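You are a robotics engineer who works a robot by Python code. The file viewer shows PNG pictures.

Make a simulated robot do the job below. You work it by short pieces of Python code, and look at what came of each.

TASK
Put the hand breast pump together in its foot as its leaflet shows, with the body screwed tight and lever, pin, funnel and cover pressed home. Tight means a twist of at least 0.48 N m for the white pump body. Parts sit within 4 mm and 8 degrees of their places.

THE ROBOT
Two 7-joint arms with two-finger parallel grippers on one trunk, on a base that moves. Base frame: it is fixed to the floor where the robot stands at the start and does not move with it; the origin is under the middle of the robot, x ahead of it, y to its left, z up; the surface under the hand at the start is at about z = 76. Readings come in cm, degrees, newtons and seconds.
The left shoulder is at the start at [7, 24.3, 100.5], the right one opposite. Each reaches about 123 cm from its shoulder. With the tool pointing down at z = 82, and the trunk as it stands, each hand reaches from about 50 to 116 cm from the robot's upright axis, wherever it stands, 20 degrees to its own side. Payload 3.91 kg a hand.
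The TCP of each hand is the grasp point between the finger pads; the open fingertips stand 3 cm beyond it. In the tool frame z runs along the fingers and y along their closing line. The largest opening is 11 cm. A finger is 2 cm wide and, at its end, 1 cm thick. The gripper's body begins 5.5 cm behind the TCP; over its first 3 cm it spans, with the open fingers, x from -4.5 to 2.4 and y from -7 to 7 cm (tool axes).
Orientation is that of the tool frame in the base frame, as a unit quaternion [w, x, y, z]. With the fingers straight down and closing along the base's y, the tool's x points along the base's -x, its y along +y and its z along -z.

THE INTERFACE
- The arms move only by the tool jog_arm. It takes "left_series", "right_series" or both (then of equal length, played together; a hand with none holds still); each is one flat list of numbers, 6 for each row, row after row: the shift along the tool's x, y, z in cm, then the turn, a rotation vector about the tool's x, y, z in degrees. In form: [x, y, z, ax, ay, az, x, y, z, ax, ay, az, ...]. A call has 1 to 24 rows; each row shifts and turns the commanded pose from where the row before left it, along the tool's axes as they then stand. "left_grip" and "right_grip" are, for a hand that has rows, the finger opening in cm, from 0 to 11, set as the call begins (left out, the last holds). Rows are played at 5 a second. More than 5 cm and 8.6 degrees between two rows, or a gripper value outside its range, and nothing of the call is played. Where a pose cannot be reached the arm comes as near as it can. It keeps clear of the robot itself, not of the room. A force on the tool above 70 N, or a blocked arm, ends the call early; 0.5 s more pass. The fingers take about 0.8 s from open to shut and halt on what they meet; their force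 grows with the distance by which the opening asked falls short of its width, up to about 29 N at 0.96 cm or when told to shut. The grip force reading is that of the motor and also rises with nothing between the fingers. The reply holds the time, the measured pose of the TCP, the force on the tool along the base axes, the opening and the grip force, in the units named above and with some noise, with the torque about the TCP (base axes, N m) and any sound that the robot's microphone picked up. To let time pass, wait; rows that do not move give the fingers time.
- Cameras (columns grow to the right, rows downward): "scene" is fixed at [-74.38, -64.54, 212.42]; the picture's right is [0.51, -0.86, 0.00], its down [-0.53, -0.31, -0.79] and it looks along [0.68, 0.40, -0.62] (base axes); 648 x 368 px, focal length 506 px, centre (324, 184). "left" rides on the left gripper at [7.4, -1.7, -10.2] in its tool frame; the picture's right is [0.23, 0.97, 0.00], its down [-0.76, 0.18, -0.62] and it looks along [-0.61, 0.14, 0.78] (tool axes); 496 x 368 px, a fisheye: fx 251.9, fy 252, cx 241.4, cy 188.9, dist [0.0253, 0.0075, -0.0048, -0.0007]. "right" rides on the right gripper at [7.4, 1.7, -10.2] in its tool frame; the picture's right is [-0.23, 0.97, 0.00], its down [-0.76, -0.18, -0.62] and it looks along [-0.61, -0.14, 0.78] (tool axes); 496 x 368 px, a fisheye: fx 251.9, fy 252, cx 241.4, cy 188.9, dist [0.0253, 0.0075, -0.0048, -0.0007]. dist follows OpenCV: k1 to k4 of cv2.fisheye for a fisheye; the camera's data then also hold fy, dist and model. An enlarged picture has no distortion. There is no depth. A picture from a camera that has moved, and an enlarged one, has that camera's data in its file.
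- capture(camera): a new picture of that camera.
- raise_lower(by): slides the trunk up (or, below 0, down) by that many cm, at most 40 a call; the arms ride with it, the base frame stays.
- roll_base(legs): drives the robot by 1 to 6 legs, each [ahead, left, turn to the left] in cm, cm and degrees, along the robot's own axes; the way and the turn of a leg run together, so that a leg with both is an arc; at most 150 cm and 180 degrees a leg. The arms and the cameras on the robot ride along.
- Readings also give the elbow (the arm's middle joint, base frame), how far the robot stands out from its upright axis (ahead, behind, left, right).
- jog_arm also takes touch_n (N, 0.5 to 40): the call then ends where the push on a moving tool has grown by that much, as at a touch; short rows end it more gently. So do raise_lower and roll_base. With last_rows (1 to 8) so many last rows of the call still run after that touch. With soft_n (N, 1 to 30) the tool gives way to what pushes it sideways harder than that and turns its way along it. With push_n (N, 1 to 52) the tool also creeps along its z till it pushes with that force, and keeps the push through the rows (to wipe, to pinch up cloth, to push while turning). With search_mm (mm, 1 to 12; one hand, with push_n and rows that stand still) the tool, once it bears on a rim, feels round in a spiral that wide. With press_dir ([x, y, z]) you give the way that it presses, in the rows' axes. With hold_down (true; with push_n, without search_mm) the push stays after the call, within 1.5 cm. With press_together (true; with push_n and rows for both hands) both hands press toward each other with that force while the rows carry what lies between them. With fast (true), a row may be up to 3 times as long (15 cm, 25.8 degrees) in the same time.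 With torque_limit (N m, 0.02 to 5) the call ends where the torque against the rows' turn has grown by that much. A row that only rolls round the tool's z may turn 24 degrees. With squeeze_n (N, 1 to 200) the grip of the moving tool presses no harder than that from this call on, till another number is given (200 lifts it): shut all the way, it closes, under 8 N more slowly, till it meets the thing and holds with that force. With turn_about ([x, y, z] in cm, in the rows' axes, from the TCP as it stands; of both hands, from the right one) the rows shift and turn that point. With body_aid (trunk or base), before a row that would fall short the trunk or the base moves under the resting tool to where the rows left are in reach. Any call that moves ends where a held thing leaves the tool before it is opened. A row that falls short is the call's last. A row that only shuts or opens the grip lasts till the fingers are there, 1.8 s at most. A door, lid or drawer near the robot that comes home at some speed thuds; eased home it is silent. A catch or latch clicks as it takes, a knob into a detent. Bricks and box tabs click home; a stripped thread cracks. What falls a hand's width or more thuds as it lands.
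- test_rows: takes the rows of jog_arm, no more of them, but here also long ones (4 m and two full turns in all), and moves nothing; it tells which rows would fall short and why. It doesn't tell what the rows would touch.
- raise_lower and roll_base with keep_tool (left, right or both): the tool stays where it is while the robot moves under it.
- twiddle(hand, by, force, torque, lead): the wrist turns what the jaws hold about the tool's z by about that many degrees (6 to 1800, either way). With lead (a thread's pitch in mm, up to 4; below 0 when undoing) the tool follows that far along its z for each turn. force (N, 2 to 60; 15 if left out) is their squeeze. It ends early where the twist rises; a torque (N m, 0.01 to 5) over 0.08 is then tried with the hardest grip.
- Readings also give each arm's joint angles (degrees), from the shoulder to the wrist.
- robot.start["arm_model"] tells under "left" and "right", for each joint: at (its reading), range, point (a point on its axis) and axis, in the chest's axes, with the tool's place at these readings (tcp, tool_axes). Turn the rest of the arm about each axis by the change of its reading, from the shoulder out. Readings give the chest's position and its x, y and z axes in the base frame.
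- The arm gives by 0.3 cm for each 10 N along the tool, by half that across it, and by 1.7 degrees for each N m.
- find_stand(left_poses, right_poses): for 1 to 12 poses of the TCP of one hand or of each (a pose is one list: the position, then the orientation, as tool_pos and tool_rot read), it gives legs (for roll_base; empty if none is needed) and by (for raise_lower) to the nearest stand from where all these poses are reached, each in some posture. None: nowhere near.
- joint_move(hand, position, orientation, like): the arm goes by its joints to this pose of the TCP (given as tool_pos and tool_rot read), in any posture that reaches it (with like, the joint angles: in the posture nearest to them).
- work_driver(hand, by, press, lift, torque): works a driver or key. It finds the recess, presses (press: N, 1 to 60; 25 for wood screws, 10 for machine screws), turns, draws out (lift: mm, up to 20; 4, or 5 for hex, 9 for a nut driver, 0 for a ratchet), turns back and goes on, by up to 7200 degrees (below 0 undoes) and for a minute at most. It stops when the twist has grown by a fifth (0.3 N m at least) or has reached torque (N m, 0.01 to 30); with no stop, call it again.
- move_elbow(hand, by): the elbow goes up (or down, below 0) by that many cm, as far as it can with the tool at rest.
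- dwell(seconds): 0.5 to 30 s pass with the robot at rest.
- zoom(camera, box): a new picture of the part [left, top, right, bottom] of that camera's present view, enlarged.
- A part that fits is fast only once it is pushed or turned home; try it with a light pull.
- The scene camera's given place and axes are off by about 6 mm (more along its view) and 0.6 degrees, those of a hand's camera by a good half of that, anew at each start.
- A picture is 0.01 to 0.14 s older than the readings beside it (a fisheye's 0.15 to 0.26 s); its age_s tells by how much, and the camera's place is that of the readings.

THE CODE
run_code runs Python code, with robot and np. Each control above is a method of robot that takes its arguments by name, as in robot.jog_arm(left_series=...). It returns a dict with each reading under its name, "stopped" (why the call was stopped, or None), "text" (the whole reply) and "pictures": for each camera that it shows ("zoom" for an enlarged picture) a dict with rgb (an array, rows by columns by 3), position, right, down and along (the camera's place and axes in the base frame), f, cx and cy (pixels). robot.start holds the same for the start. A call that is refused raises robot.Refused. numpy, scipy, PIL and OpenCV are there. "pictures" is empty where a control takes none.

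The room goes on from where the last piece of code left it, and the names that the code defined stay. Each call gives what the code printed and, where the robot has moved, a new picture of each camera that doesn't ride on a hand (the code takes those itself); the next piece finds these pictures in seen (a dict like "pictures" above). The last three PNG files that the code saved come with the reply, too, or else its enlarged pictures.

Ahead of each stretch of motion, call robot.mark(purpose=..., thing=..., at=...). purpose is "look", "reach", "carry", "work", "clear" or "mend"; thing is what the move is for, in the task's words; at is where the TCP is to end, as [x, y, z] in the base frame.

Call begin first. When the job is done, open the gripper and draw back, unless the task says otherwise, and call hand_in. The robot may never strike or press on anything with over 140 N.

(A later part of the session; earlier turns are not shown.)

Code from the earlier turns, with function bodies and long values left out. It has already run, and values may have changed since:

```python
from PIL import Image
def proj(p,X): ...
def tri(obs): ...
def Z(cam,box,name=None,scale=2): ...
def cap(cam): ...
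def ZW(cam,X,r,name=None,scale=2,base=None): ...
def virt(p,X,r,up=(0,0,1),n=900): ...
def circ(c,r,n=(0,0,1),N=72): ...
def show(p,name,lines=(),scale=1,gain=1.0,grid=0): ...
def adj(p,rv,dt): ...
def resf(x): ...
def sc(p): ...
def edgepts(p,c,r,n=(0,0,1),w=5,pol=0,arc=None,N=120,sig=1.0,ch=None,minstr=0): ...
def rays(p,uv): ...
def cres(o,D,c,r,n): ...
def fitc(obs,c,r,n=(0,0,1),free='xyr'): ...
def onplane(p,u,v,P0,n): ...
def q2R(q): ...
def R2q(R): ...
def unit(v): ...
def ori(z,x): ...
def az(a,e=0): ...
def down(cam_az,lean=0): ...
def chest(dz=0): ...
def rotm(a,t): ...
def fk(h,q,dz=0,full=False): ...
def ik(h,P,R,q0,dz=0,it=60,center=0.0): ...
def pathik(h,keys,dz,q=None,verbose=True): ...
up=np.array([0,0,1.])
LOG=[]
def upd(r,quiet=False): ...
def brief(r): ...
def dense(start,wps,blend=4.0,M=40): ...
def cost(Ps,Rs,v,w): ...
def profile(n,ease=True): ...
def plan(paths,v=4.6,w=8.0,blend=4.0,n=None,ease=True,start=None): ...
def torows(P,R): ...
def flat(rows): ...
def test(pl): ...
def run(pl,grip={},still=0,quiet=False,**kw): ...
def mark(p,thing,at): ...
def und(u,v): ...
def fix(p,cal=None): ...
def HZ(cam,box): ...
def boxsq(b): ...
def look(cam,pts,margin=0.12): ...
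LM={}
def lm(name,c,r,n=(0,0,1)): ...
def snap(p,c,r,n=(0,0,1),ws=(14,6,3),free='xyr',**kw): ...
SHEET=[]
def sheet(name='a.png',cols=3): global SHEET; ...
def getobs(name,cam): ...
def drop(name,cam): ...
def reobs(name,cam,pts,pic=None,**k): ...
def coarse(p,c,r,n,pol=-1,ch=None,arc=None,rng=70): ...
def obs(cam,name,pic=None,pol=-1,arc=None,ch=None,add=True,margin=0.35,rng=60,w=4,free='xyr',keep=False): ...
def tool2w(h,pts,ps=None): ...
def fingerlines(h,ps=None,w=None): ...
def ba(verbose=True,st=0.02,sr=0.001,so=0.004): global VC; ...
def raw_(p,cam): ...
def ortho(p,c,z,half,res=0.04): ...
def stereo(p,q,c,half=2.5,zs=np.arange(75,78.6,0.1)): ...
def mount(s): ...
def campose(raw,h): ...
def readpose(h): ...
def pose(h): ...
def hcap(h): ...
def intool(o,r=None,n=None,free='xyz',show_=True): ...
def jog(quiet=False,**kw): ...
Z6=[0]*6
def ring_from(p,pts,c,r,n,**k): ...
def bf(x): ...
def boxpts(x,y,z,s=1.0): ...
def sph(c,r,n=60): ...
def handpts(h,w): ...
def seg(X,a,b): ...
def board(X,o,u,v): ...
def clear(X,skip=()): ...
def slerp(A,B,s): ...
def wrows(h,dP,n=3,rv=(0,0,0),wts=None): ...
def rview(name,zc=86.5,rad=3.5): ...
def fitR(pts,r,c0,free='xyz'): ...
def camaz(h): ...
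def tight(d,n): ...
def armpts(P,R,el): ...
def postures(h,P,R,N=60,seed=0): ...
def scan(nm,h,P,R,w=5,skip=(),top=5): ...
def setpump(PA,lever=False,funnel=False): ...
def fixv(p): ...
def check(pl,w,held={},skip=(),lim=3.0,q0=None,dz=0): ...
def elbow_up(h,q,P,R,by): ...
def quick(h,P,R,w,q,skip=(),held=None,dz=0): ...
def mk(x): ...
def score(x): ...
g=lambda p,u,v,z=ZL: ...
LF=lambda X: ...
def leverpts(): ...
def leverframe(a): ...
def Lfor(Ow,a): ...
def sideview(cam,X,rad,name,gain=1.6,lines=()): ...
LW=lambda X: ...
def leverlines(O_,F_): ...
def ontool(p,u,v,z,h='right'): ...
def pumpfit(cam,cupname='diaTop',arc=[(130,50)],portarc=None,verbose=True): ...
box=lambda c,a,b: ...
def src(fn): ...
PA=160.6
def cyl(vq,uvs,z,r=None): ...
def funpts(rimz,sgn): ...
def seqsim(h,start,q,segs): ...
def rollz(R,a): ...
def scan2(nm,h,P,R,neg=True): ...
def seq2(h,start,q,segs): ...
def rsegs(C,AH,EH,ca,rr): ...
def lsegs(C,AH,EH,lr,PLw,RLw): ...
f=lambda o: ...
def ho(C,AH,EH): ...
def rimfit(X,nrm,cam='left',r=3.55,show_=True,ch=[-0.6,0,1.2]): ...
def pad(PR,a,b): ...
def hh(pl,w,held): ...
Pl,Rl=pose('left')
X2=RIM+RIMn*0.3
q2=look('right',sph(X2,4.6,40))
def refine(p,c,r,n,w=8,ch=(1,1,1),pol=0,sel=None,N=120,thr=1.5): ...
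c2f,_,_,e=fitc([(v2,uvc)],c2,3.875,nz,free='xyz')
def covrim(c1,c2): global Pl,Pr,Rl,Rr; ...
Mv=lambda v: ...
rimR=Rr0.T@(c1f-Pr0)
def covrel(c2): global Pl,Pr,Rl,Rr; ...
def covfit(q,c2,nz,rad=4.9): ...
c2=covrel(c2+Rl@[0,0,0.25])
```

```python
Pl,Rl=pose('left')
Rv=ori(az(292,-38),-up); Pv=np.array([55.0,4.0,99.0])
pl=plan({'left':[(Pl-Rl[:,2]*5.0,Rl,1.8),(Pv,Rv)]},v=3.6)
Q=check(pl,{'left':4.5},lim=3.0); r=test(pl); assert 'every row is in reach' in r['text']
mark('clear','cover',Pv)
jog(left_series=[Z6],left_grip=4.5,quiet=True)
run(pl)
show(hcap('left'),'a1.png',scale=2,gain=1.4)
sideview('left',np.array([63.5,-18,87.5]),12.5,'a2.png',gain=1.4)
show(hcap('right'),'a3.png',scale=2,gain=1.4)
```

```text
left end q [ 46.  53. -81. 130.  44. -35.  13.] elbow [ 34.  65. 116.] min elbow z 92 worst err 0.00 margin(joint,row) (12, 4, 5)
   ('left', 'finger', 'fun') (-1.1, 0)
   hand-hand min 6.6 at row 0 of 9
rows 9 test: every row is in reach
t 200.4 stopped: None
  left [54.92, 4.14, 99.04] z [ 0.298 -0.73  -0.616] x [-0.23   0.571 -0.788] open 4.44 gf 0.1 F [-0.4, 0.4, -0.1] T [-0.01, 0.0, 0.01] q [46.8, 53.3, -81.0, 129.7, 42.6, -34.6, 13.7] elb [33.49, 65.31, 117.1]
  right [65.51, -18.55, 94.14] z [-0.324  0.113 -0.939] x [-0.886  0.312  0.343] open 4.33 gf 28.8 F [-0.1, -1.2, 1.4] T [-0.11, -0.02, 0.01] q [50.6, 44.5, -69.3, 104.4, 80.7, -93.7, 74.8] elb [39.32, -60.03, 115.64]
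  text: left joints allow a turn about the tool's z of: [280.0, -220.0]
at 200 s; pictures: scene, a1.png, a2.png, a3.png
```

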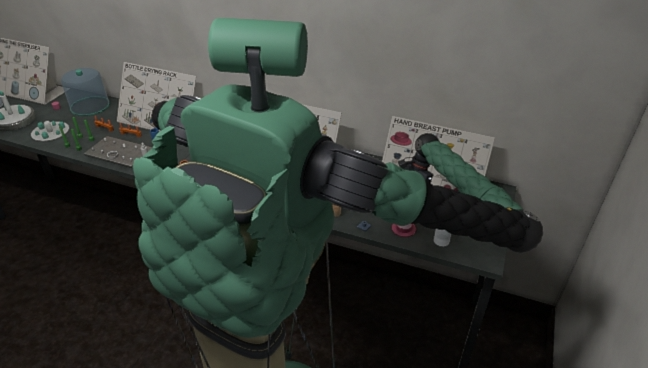

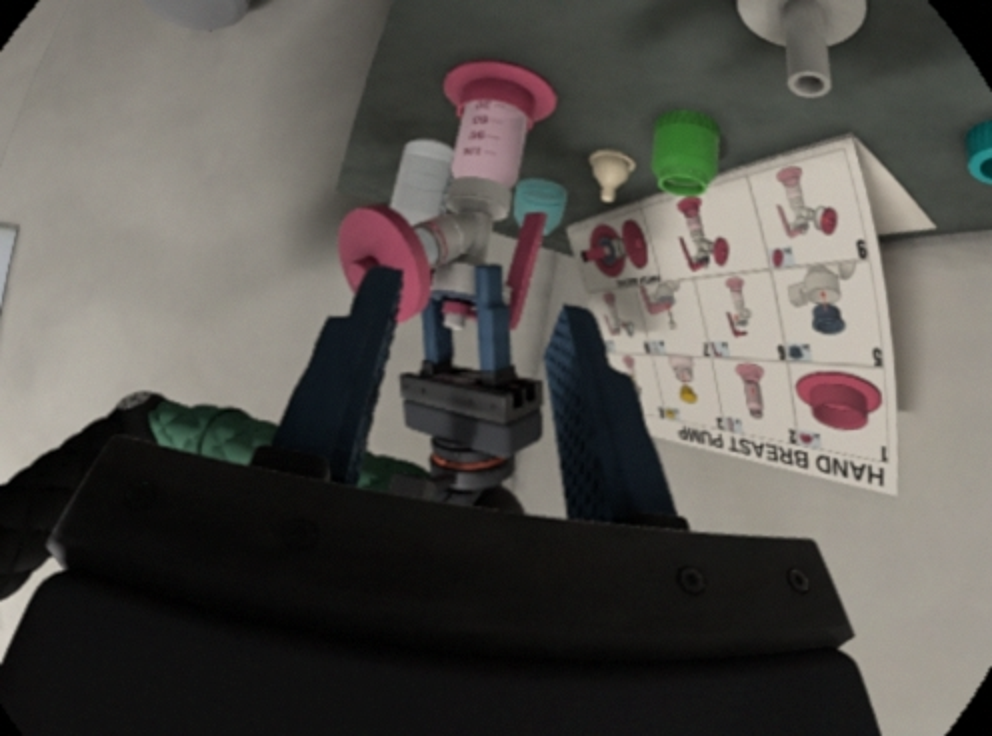

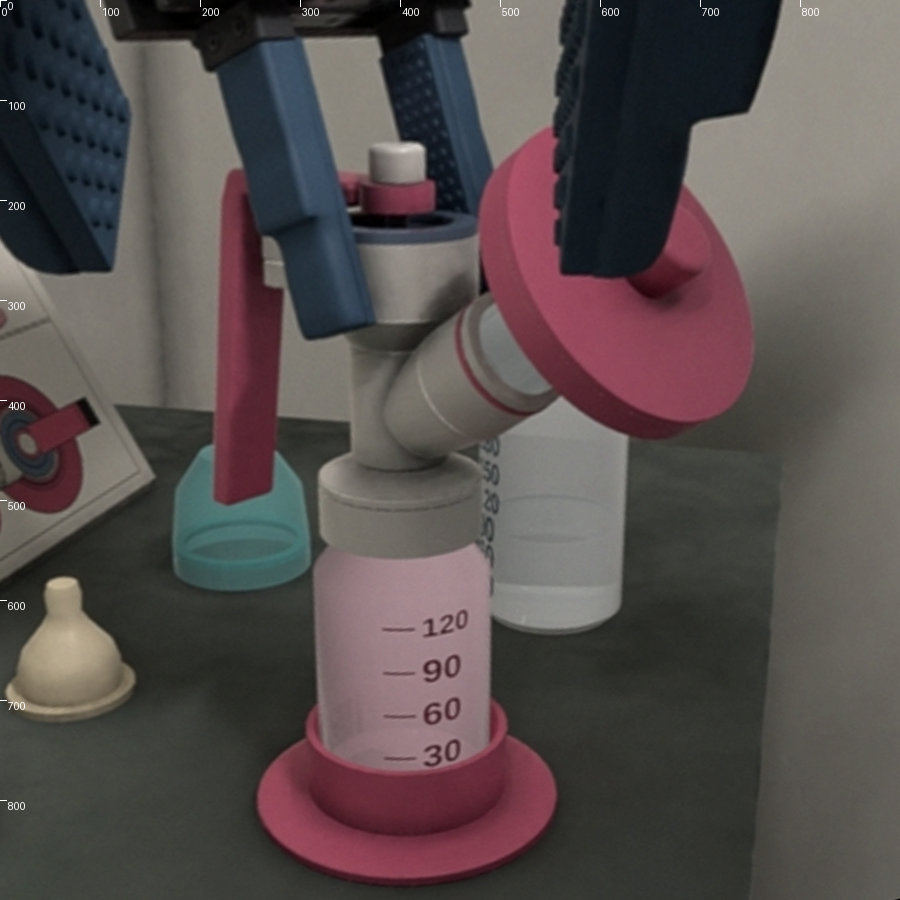

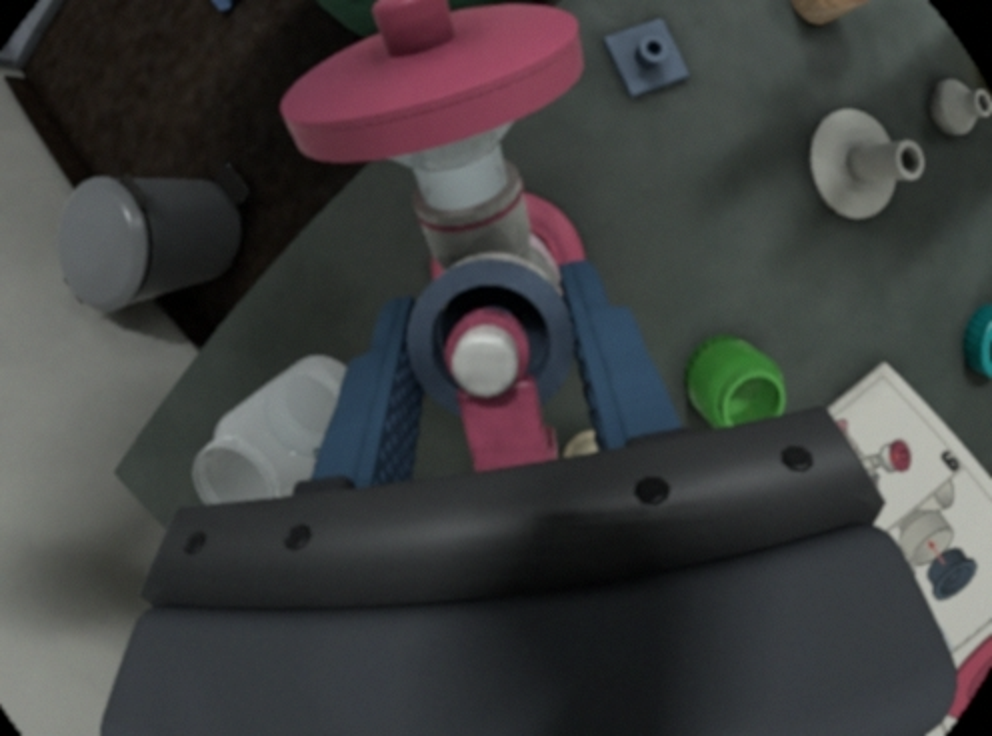

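```python
Pr,Rr=pose('right')
mark('clear','white pump body',Pr-Rr[:,2]*15)
jog(right_series=[Z6,Z6],right_grip=6.2)
sideview('left',np.array([63.5,-18,87.5]),12.5,'a2.png',gain=1.4)
hcap('right'); o=obs('right','diaTop',ch=[-1,0,1.6],add=False,rng=25,free='xyz'); intool(o,r=2.198,free='xyzn'); SHEET.clear()
```

```text
t 201.8 stopped: None
  left [54.97, 4.14, 99.05] z [ 0.298 -0.73  -0.616] x [-0.23   0.571 -0.788] open 4.44 gf 0.1 F [-0.1, 0.6, 1.0] T [0.02, 0.02, -0.01] q [46.9, 53.2, -81.0, 129.7, 42.6, -34.6, 13.7] elb [33.1, 65.2, 117.01]
  right [65.53, -18.6, 94.1] z [-0.327  0.112 -0.939] x [-0.886  0.311  0.345] open 6.22 gf 0.1 F [0.4, -0.6, -0.6] T [-0.02, -0.04, -0.02] q [50.6, 44.6, -69.3, 104.3, 80.7, -93.8, 74.7] elb [39.32, -60.03, 115.64]
  text: right joints allow a turn about the tool's z of: [100.0, -240.0]
diaTop       r c [ 64.893 -18.524  93.794] r 2.204 e 0.0036 n 96 d [ 0.093 -0.074 -0.086]
diaTop in tool [ 0.463 -0.024  0.297] n [ 0.337 -0.009 -0.942] r 2.198 e 0.0025 | world [ 64.885 -18.518  93.844] [ 0.004 -0.009  1.   ]
at 202 s; pictures: scene, a2.png
```

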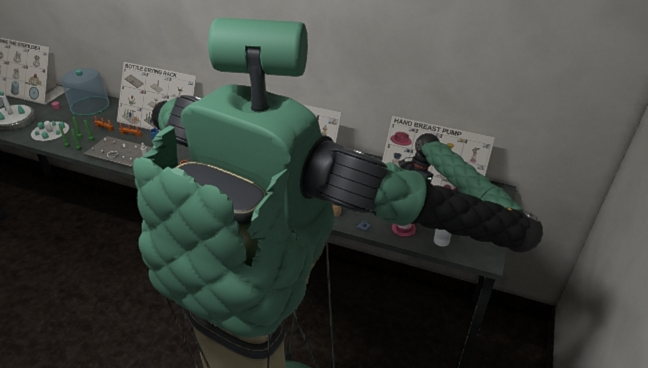

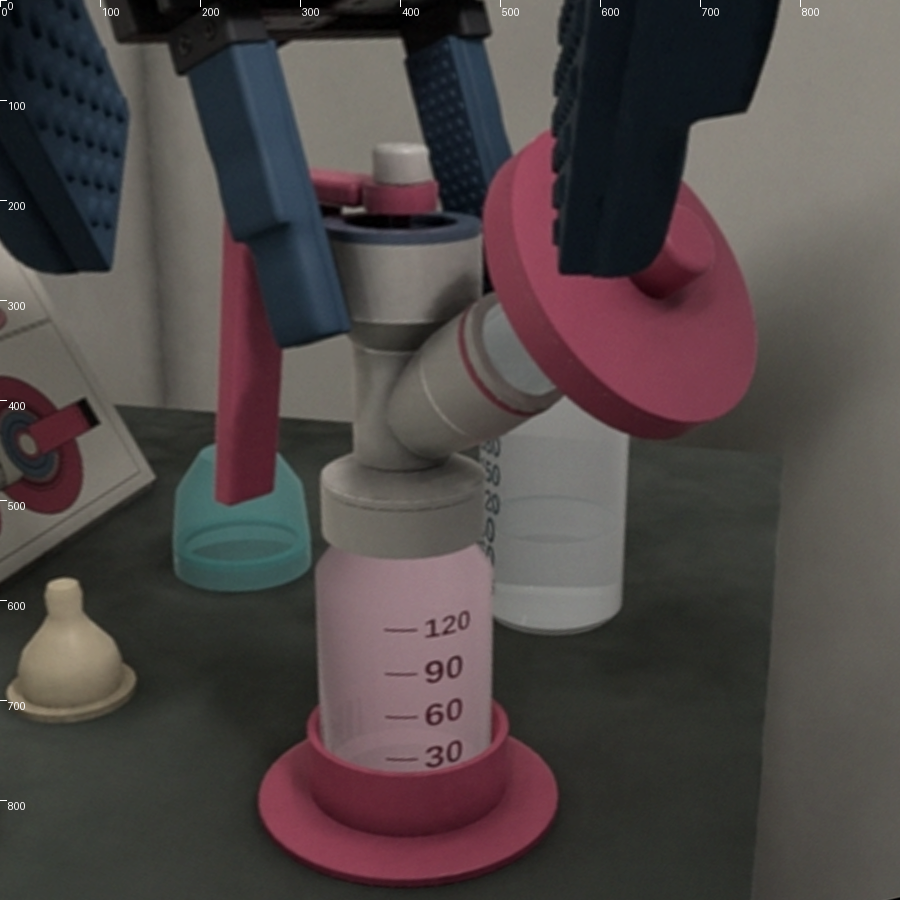

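```python
Pr,Rr=pose('right')
tg=Pr-Rr[:,2]*8+[-1,-5,9]
pl=plan({'right':[(Pr-Rr[:,2]*8,Rr,2.5),(tg,Rr)]},v=3.8)
Q=check(pl,{'right':6.2},lim=2.0); r=test(pl); assert 'every row is in reach' in r['text']
mark('clear','white pump body',tg)
run(pl)
hcap('left'); hcap('right')
sideview('left',np.array([63.5,-18,87.5]),12.5,'a1.png',gain=1.4)
show(hcap('right'),'a2.png',scale=2,gain=1.4)
sideview('left',np.array([64.5,-18.4,92.3]),5.5,'a3.png',gain=1.5)
```

```text
right end q [  62.   51.  -67.  109.   94. -101.   76.] elbow [ 41. -65. 124.] min elbow z 115 worst err 0.00 margin(joint,row) (14, 6, 5)
   ('right', 'finger', 'body') (0.7, 0)
   ('right', 'finger', 'port') (1.8, 0)
   hand-hand min 16.8 at row 0 of 6
rows 6 test: every row is in reach
t 203.5 stopped: None
  left [55.04, 4.11, 99.08] z [ 0.298 -0.73  -0.616] x [-0.23   0.571 -0.788] open 4.44 gf 0.0 F [0.0, 0.0, 0.8] T [0.0, 0.0, -0.01] q [46.8, 53.2, -81.1, 129.5, 42.6, -34.5, 13.6] elb [33.22, 65.35, 116.84]
  right [67.05, -24.53, 110.51] z [-0.324  0.113 -0.939] x [-0.886  0.312  0.343] open 6.22 gf 0.0 F [0.1, -0.1, -0.5] T [0.04, 0.02, -0.05] q [58.7, 50.7, -62.7, 109.3, 91.7, -103.6, 75.7] elb [39.37, -64.09, 123.3]
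  text: right joints allow a turn about the tool's z of: [90.0, -240.0]
at 203 s; pictures: scene, a1.png, a2.png, a3.png
```

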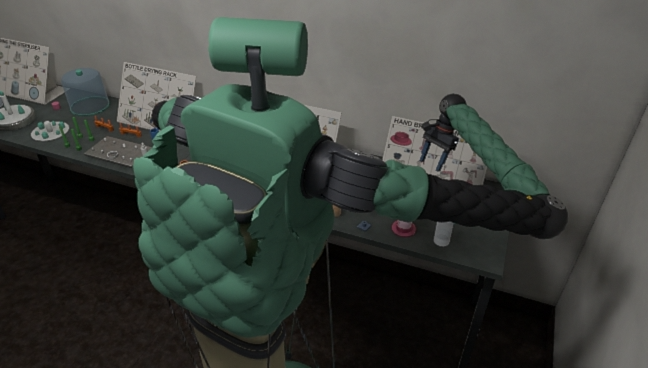

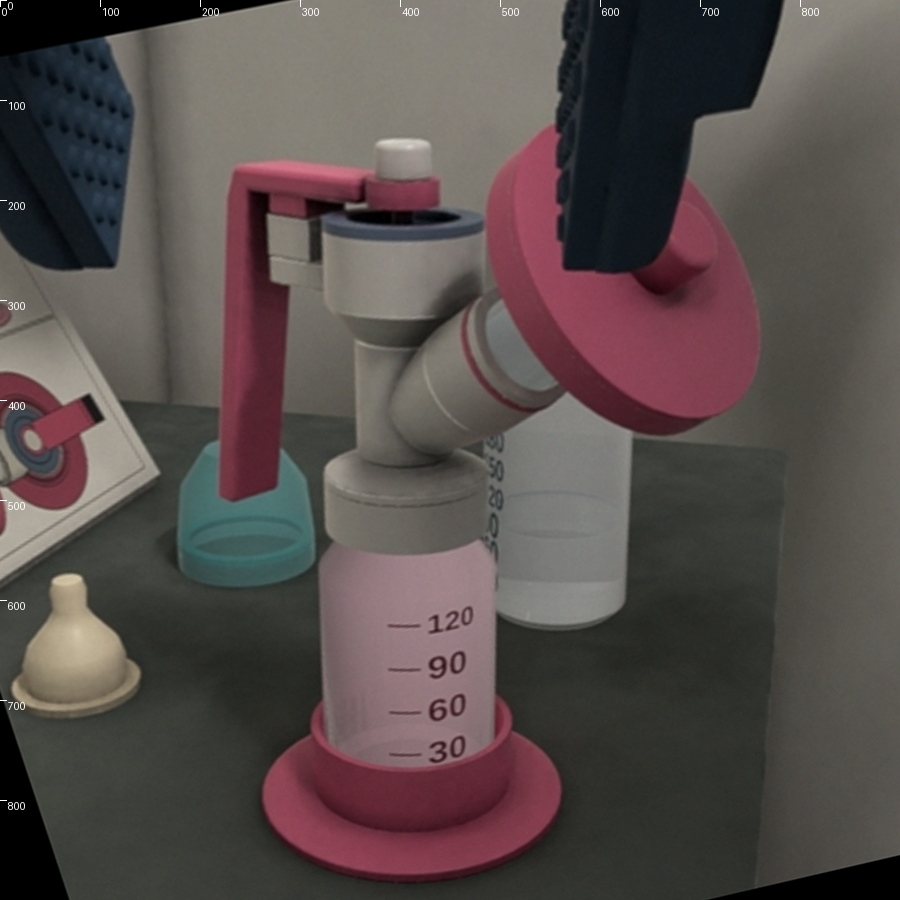

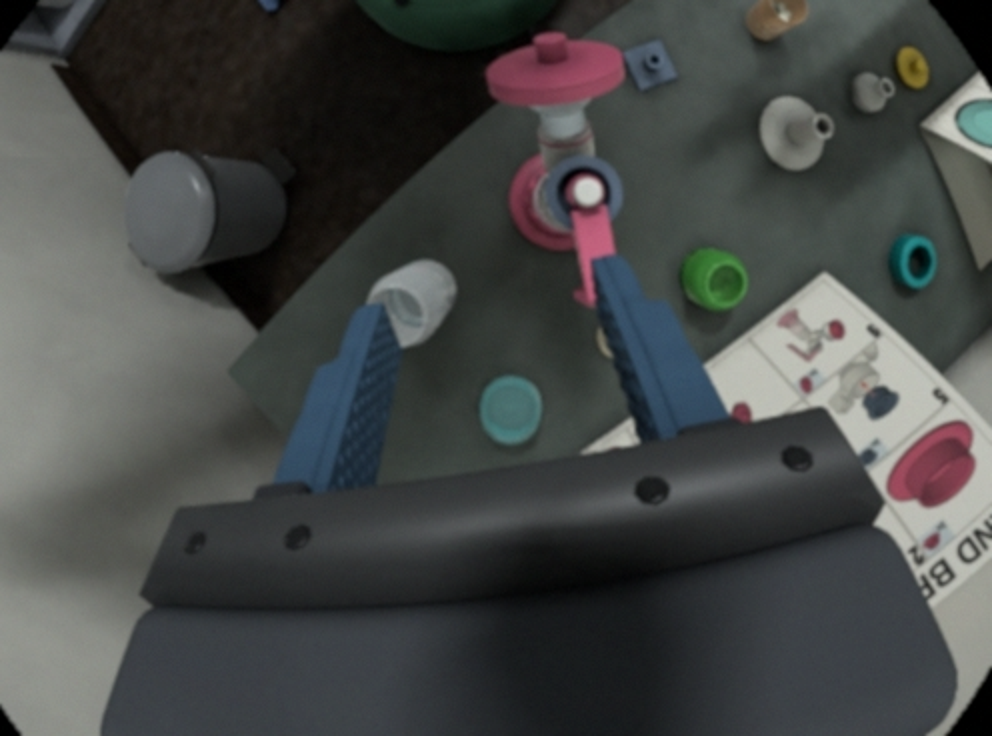

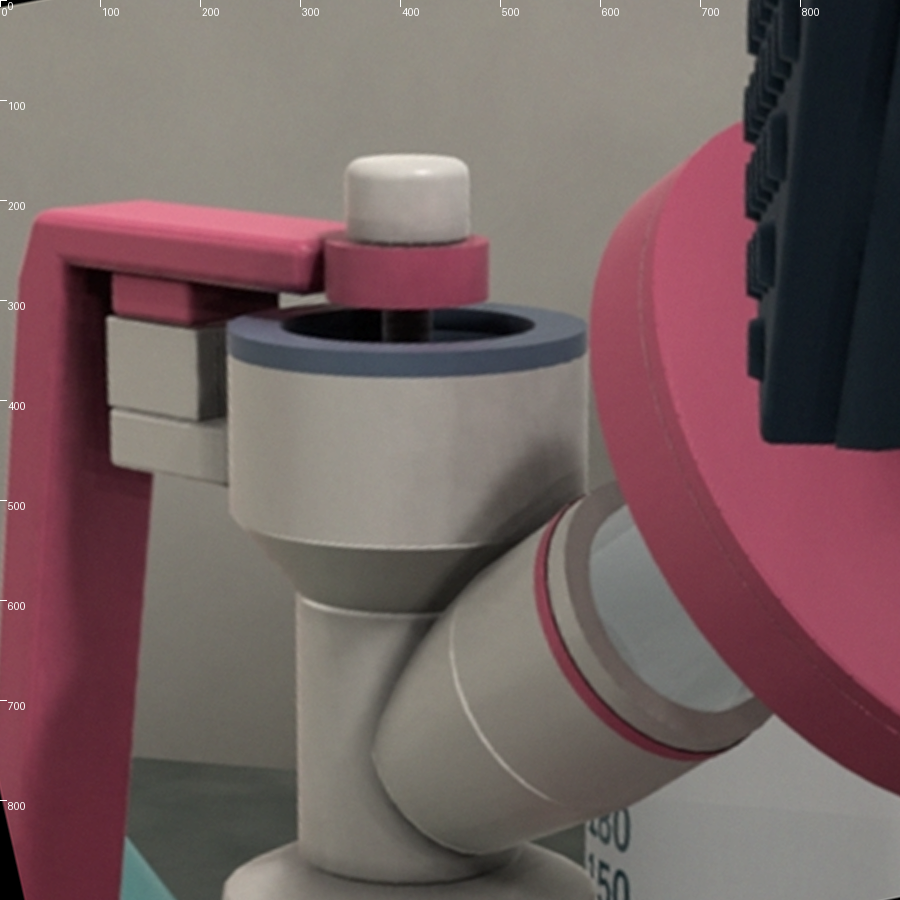

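```python
p=Z('left',[280,60,455,250]); Image.fromarray(np.clip(p['rgb']*1.3,0,255).astype(np.uint8)).rotate(180).resize((p['rgb'].shape[1]*2,p['rgb'].shape[0]*2),Image.BICUBIC).save('a1.png')
a=robot.start['pictures']['scene']['rgb']; b=robot.capture(camera='scene')['pictures']['scene']['rgb']
Image.fromarray(np.clip(np.vstack([a[40:290,:540],b[40:290,:540]])*1.4,0,255).astype(np.uint8)).resize((1296,1200),Image.BICUBIC).save('a2.png')
print([(l['t'],l['heard']) for l in LOG if l.get('heard')])
lm('flange',LM['flange']['c'],LM['flange']['r']); o=obs('left','flange',add=False,rng=25,ch=[1,-1,0],arc=[(110,75)],free='xy'); SHEET.clear()
o=obs('right','diaTop',ch=[-1,0,1.6],add=False,rng=25,free='xyz'); intool(o,r=2.198,free='xyzn'); SHEET.clear()
```

```text
[(137.9, 'snap'), (152.3, 'snap'), (181.2, 'snap'), (196.8, 'snap')]
flange       l c [ 64.933 -18.273  76.408] r 4.618 e 0.0135 n 79 d [-0.047  0.111  0.   ]
diaTop       r c [ 64.92  -18.382  93.761] r 2.200 e 0.0032 n 94 d [ 0.12   0.068 -0.119]
diaTop in tool [-1.874  5.121 17.008] n [ 0.356  0.005 -0.934] r 2.198 e 0.0020 | world [ 64.917 -18.385  93.798] [-0.01   0.011  1.   ]
at 203 s; pictures: a1.png, a2.png
```

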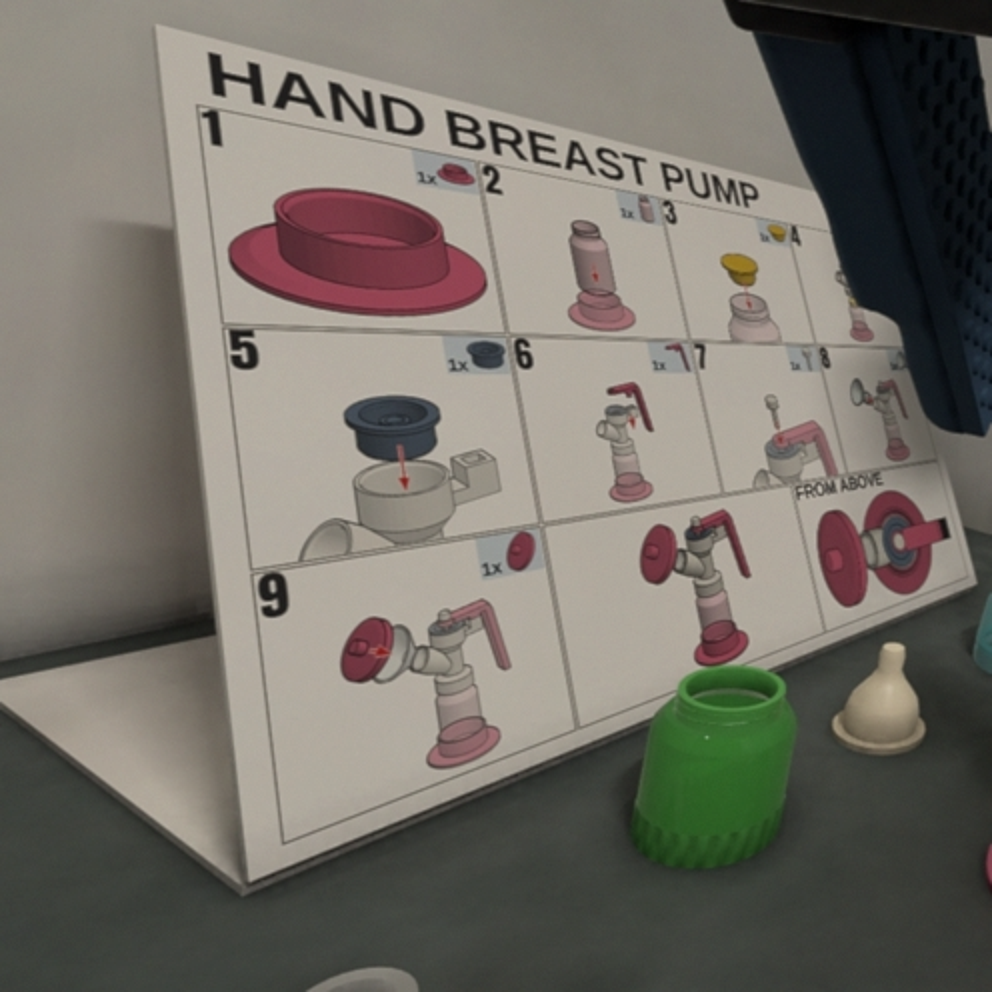

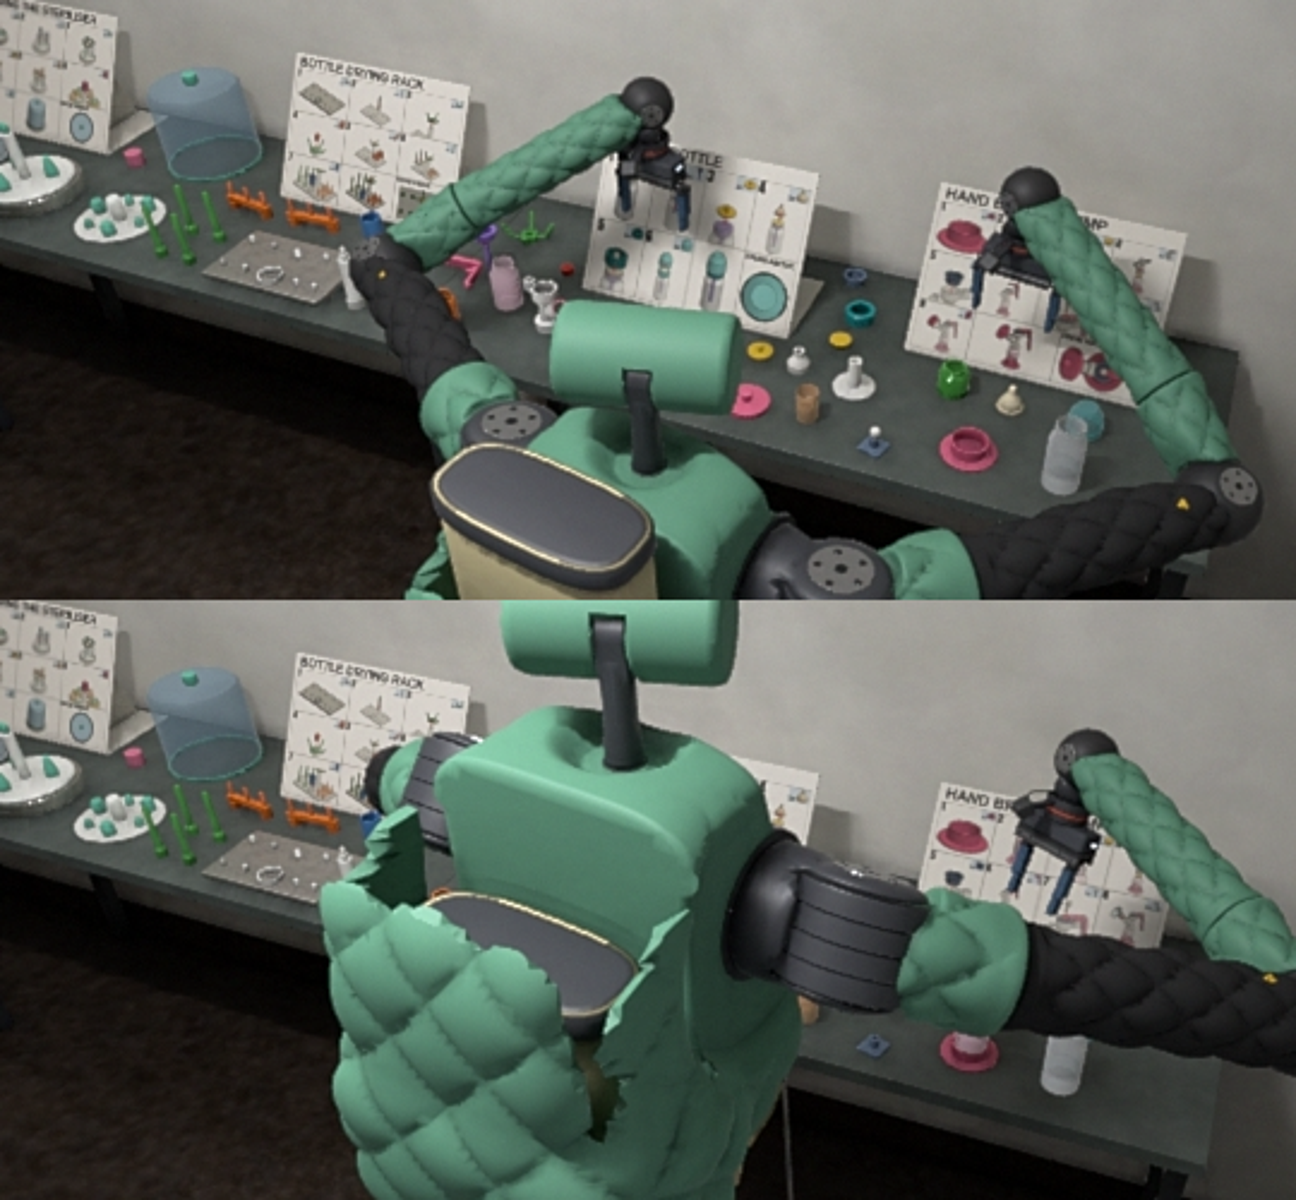

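Request:
hand_in()

```text
Handed in.
```

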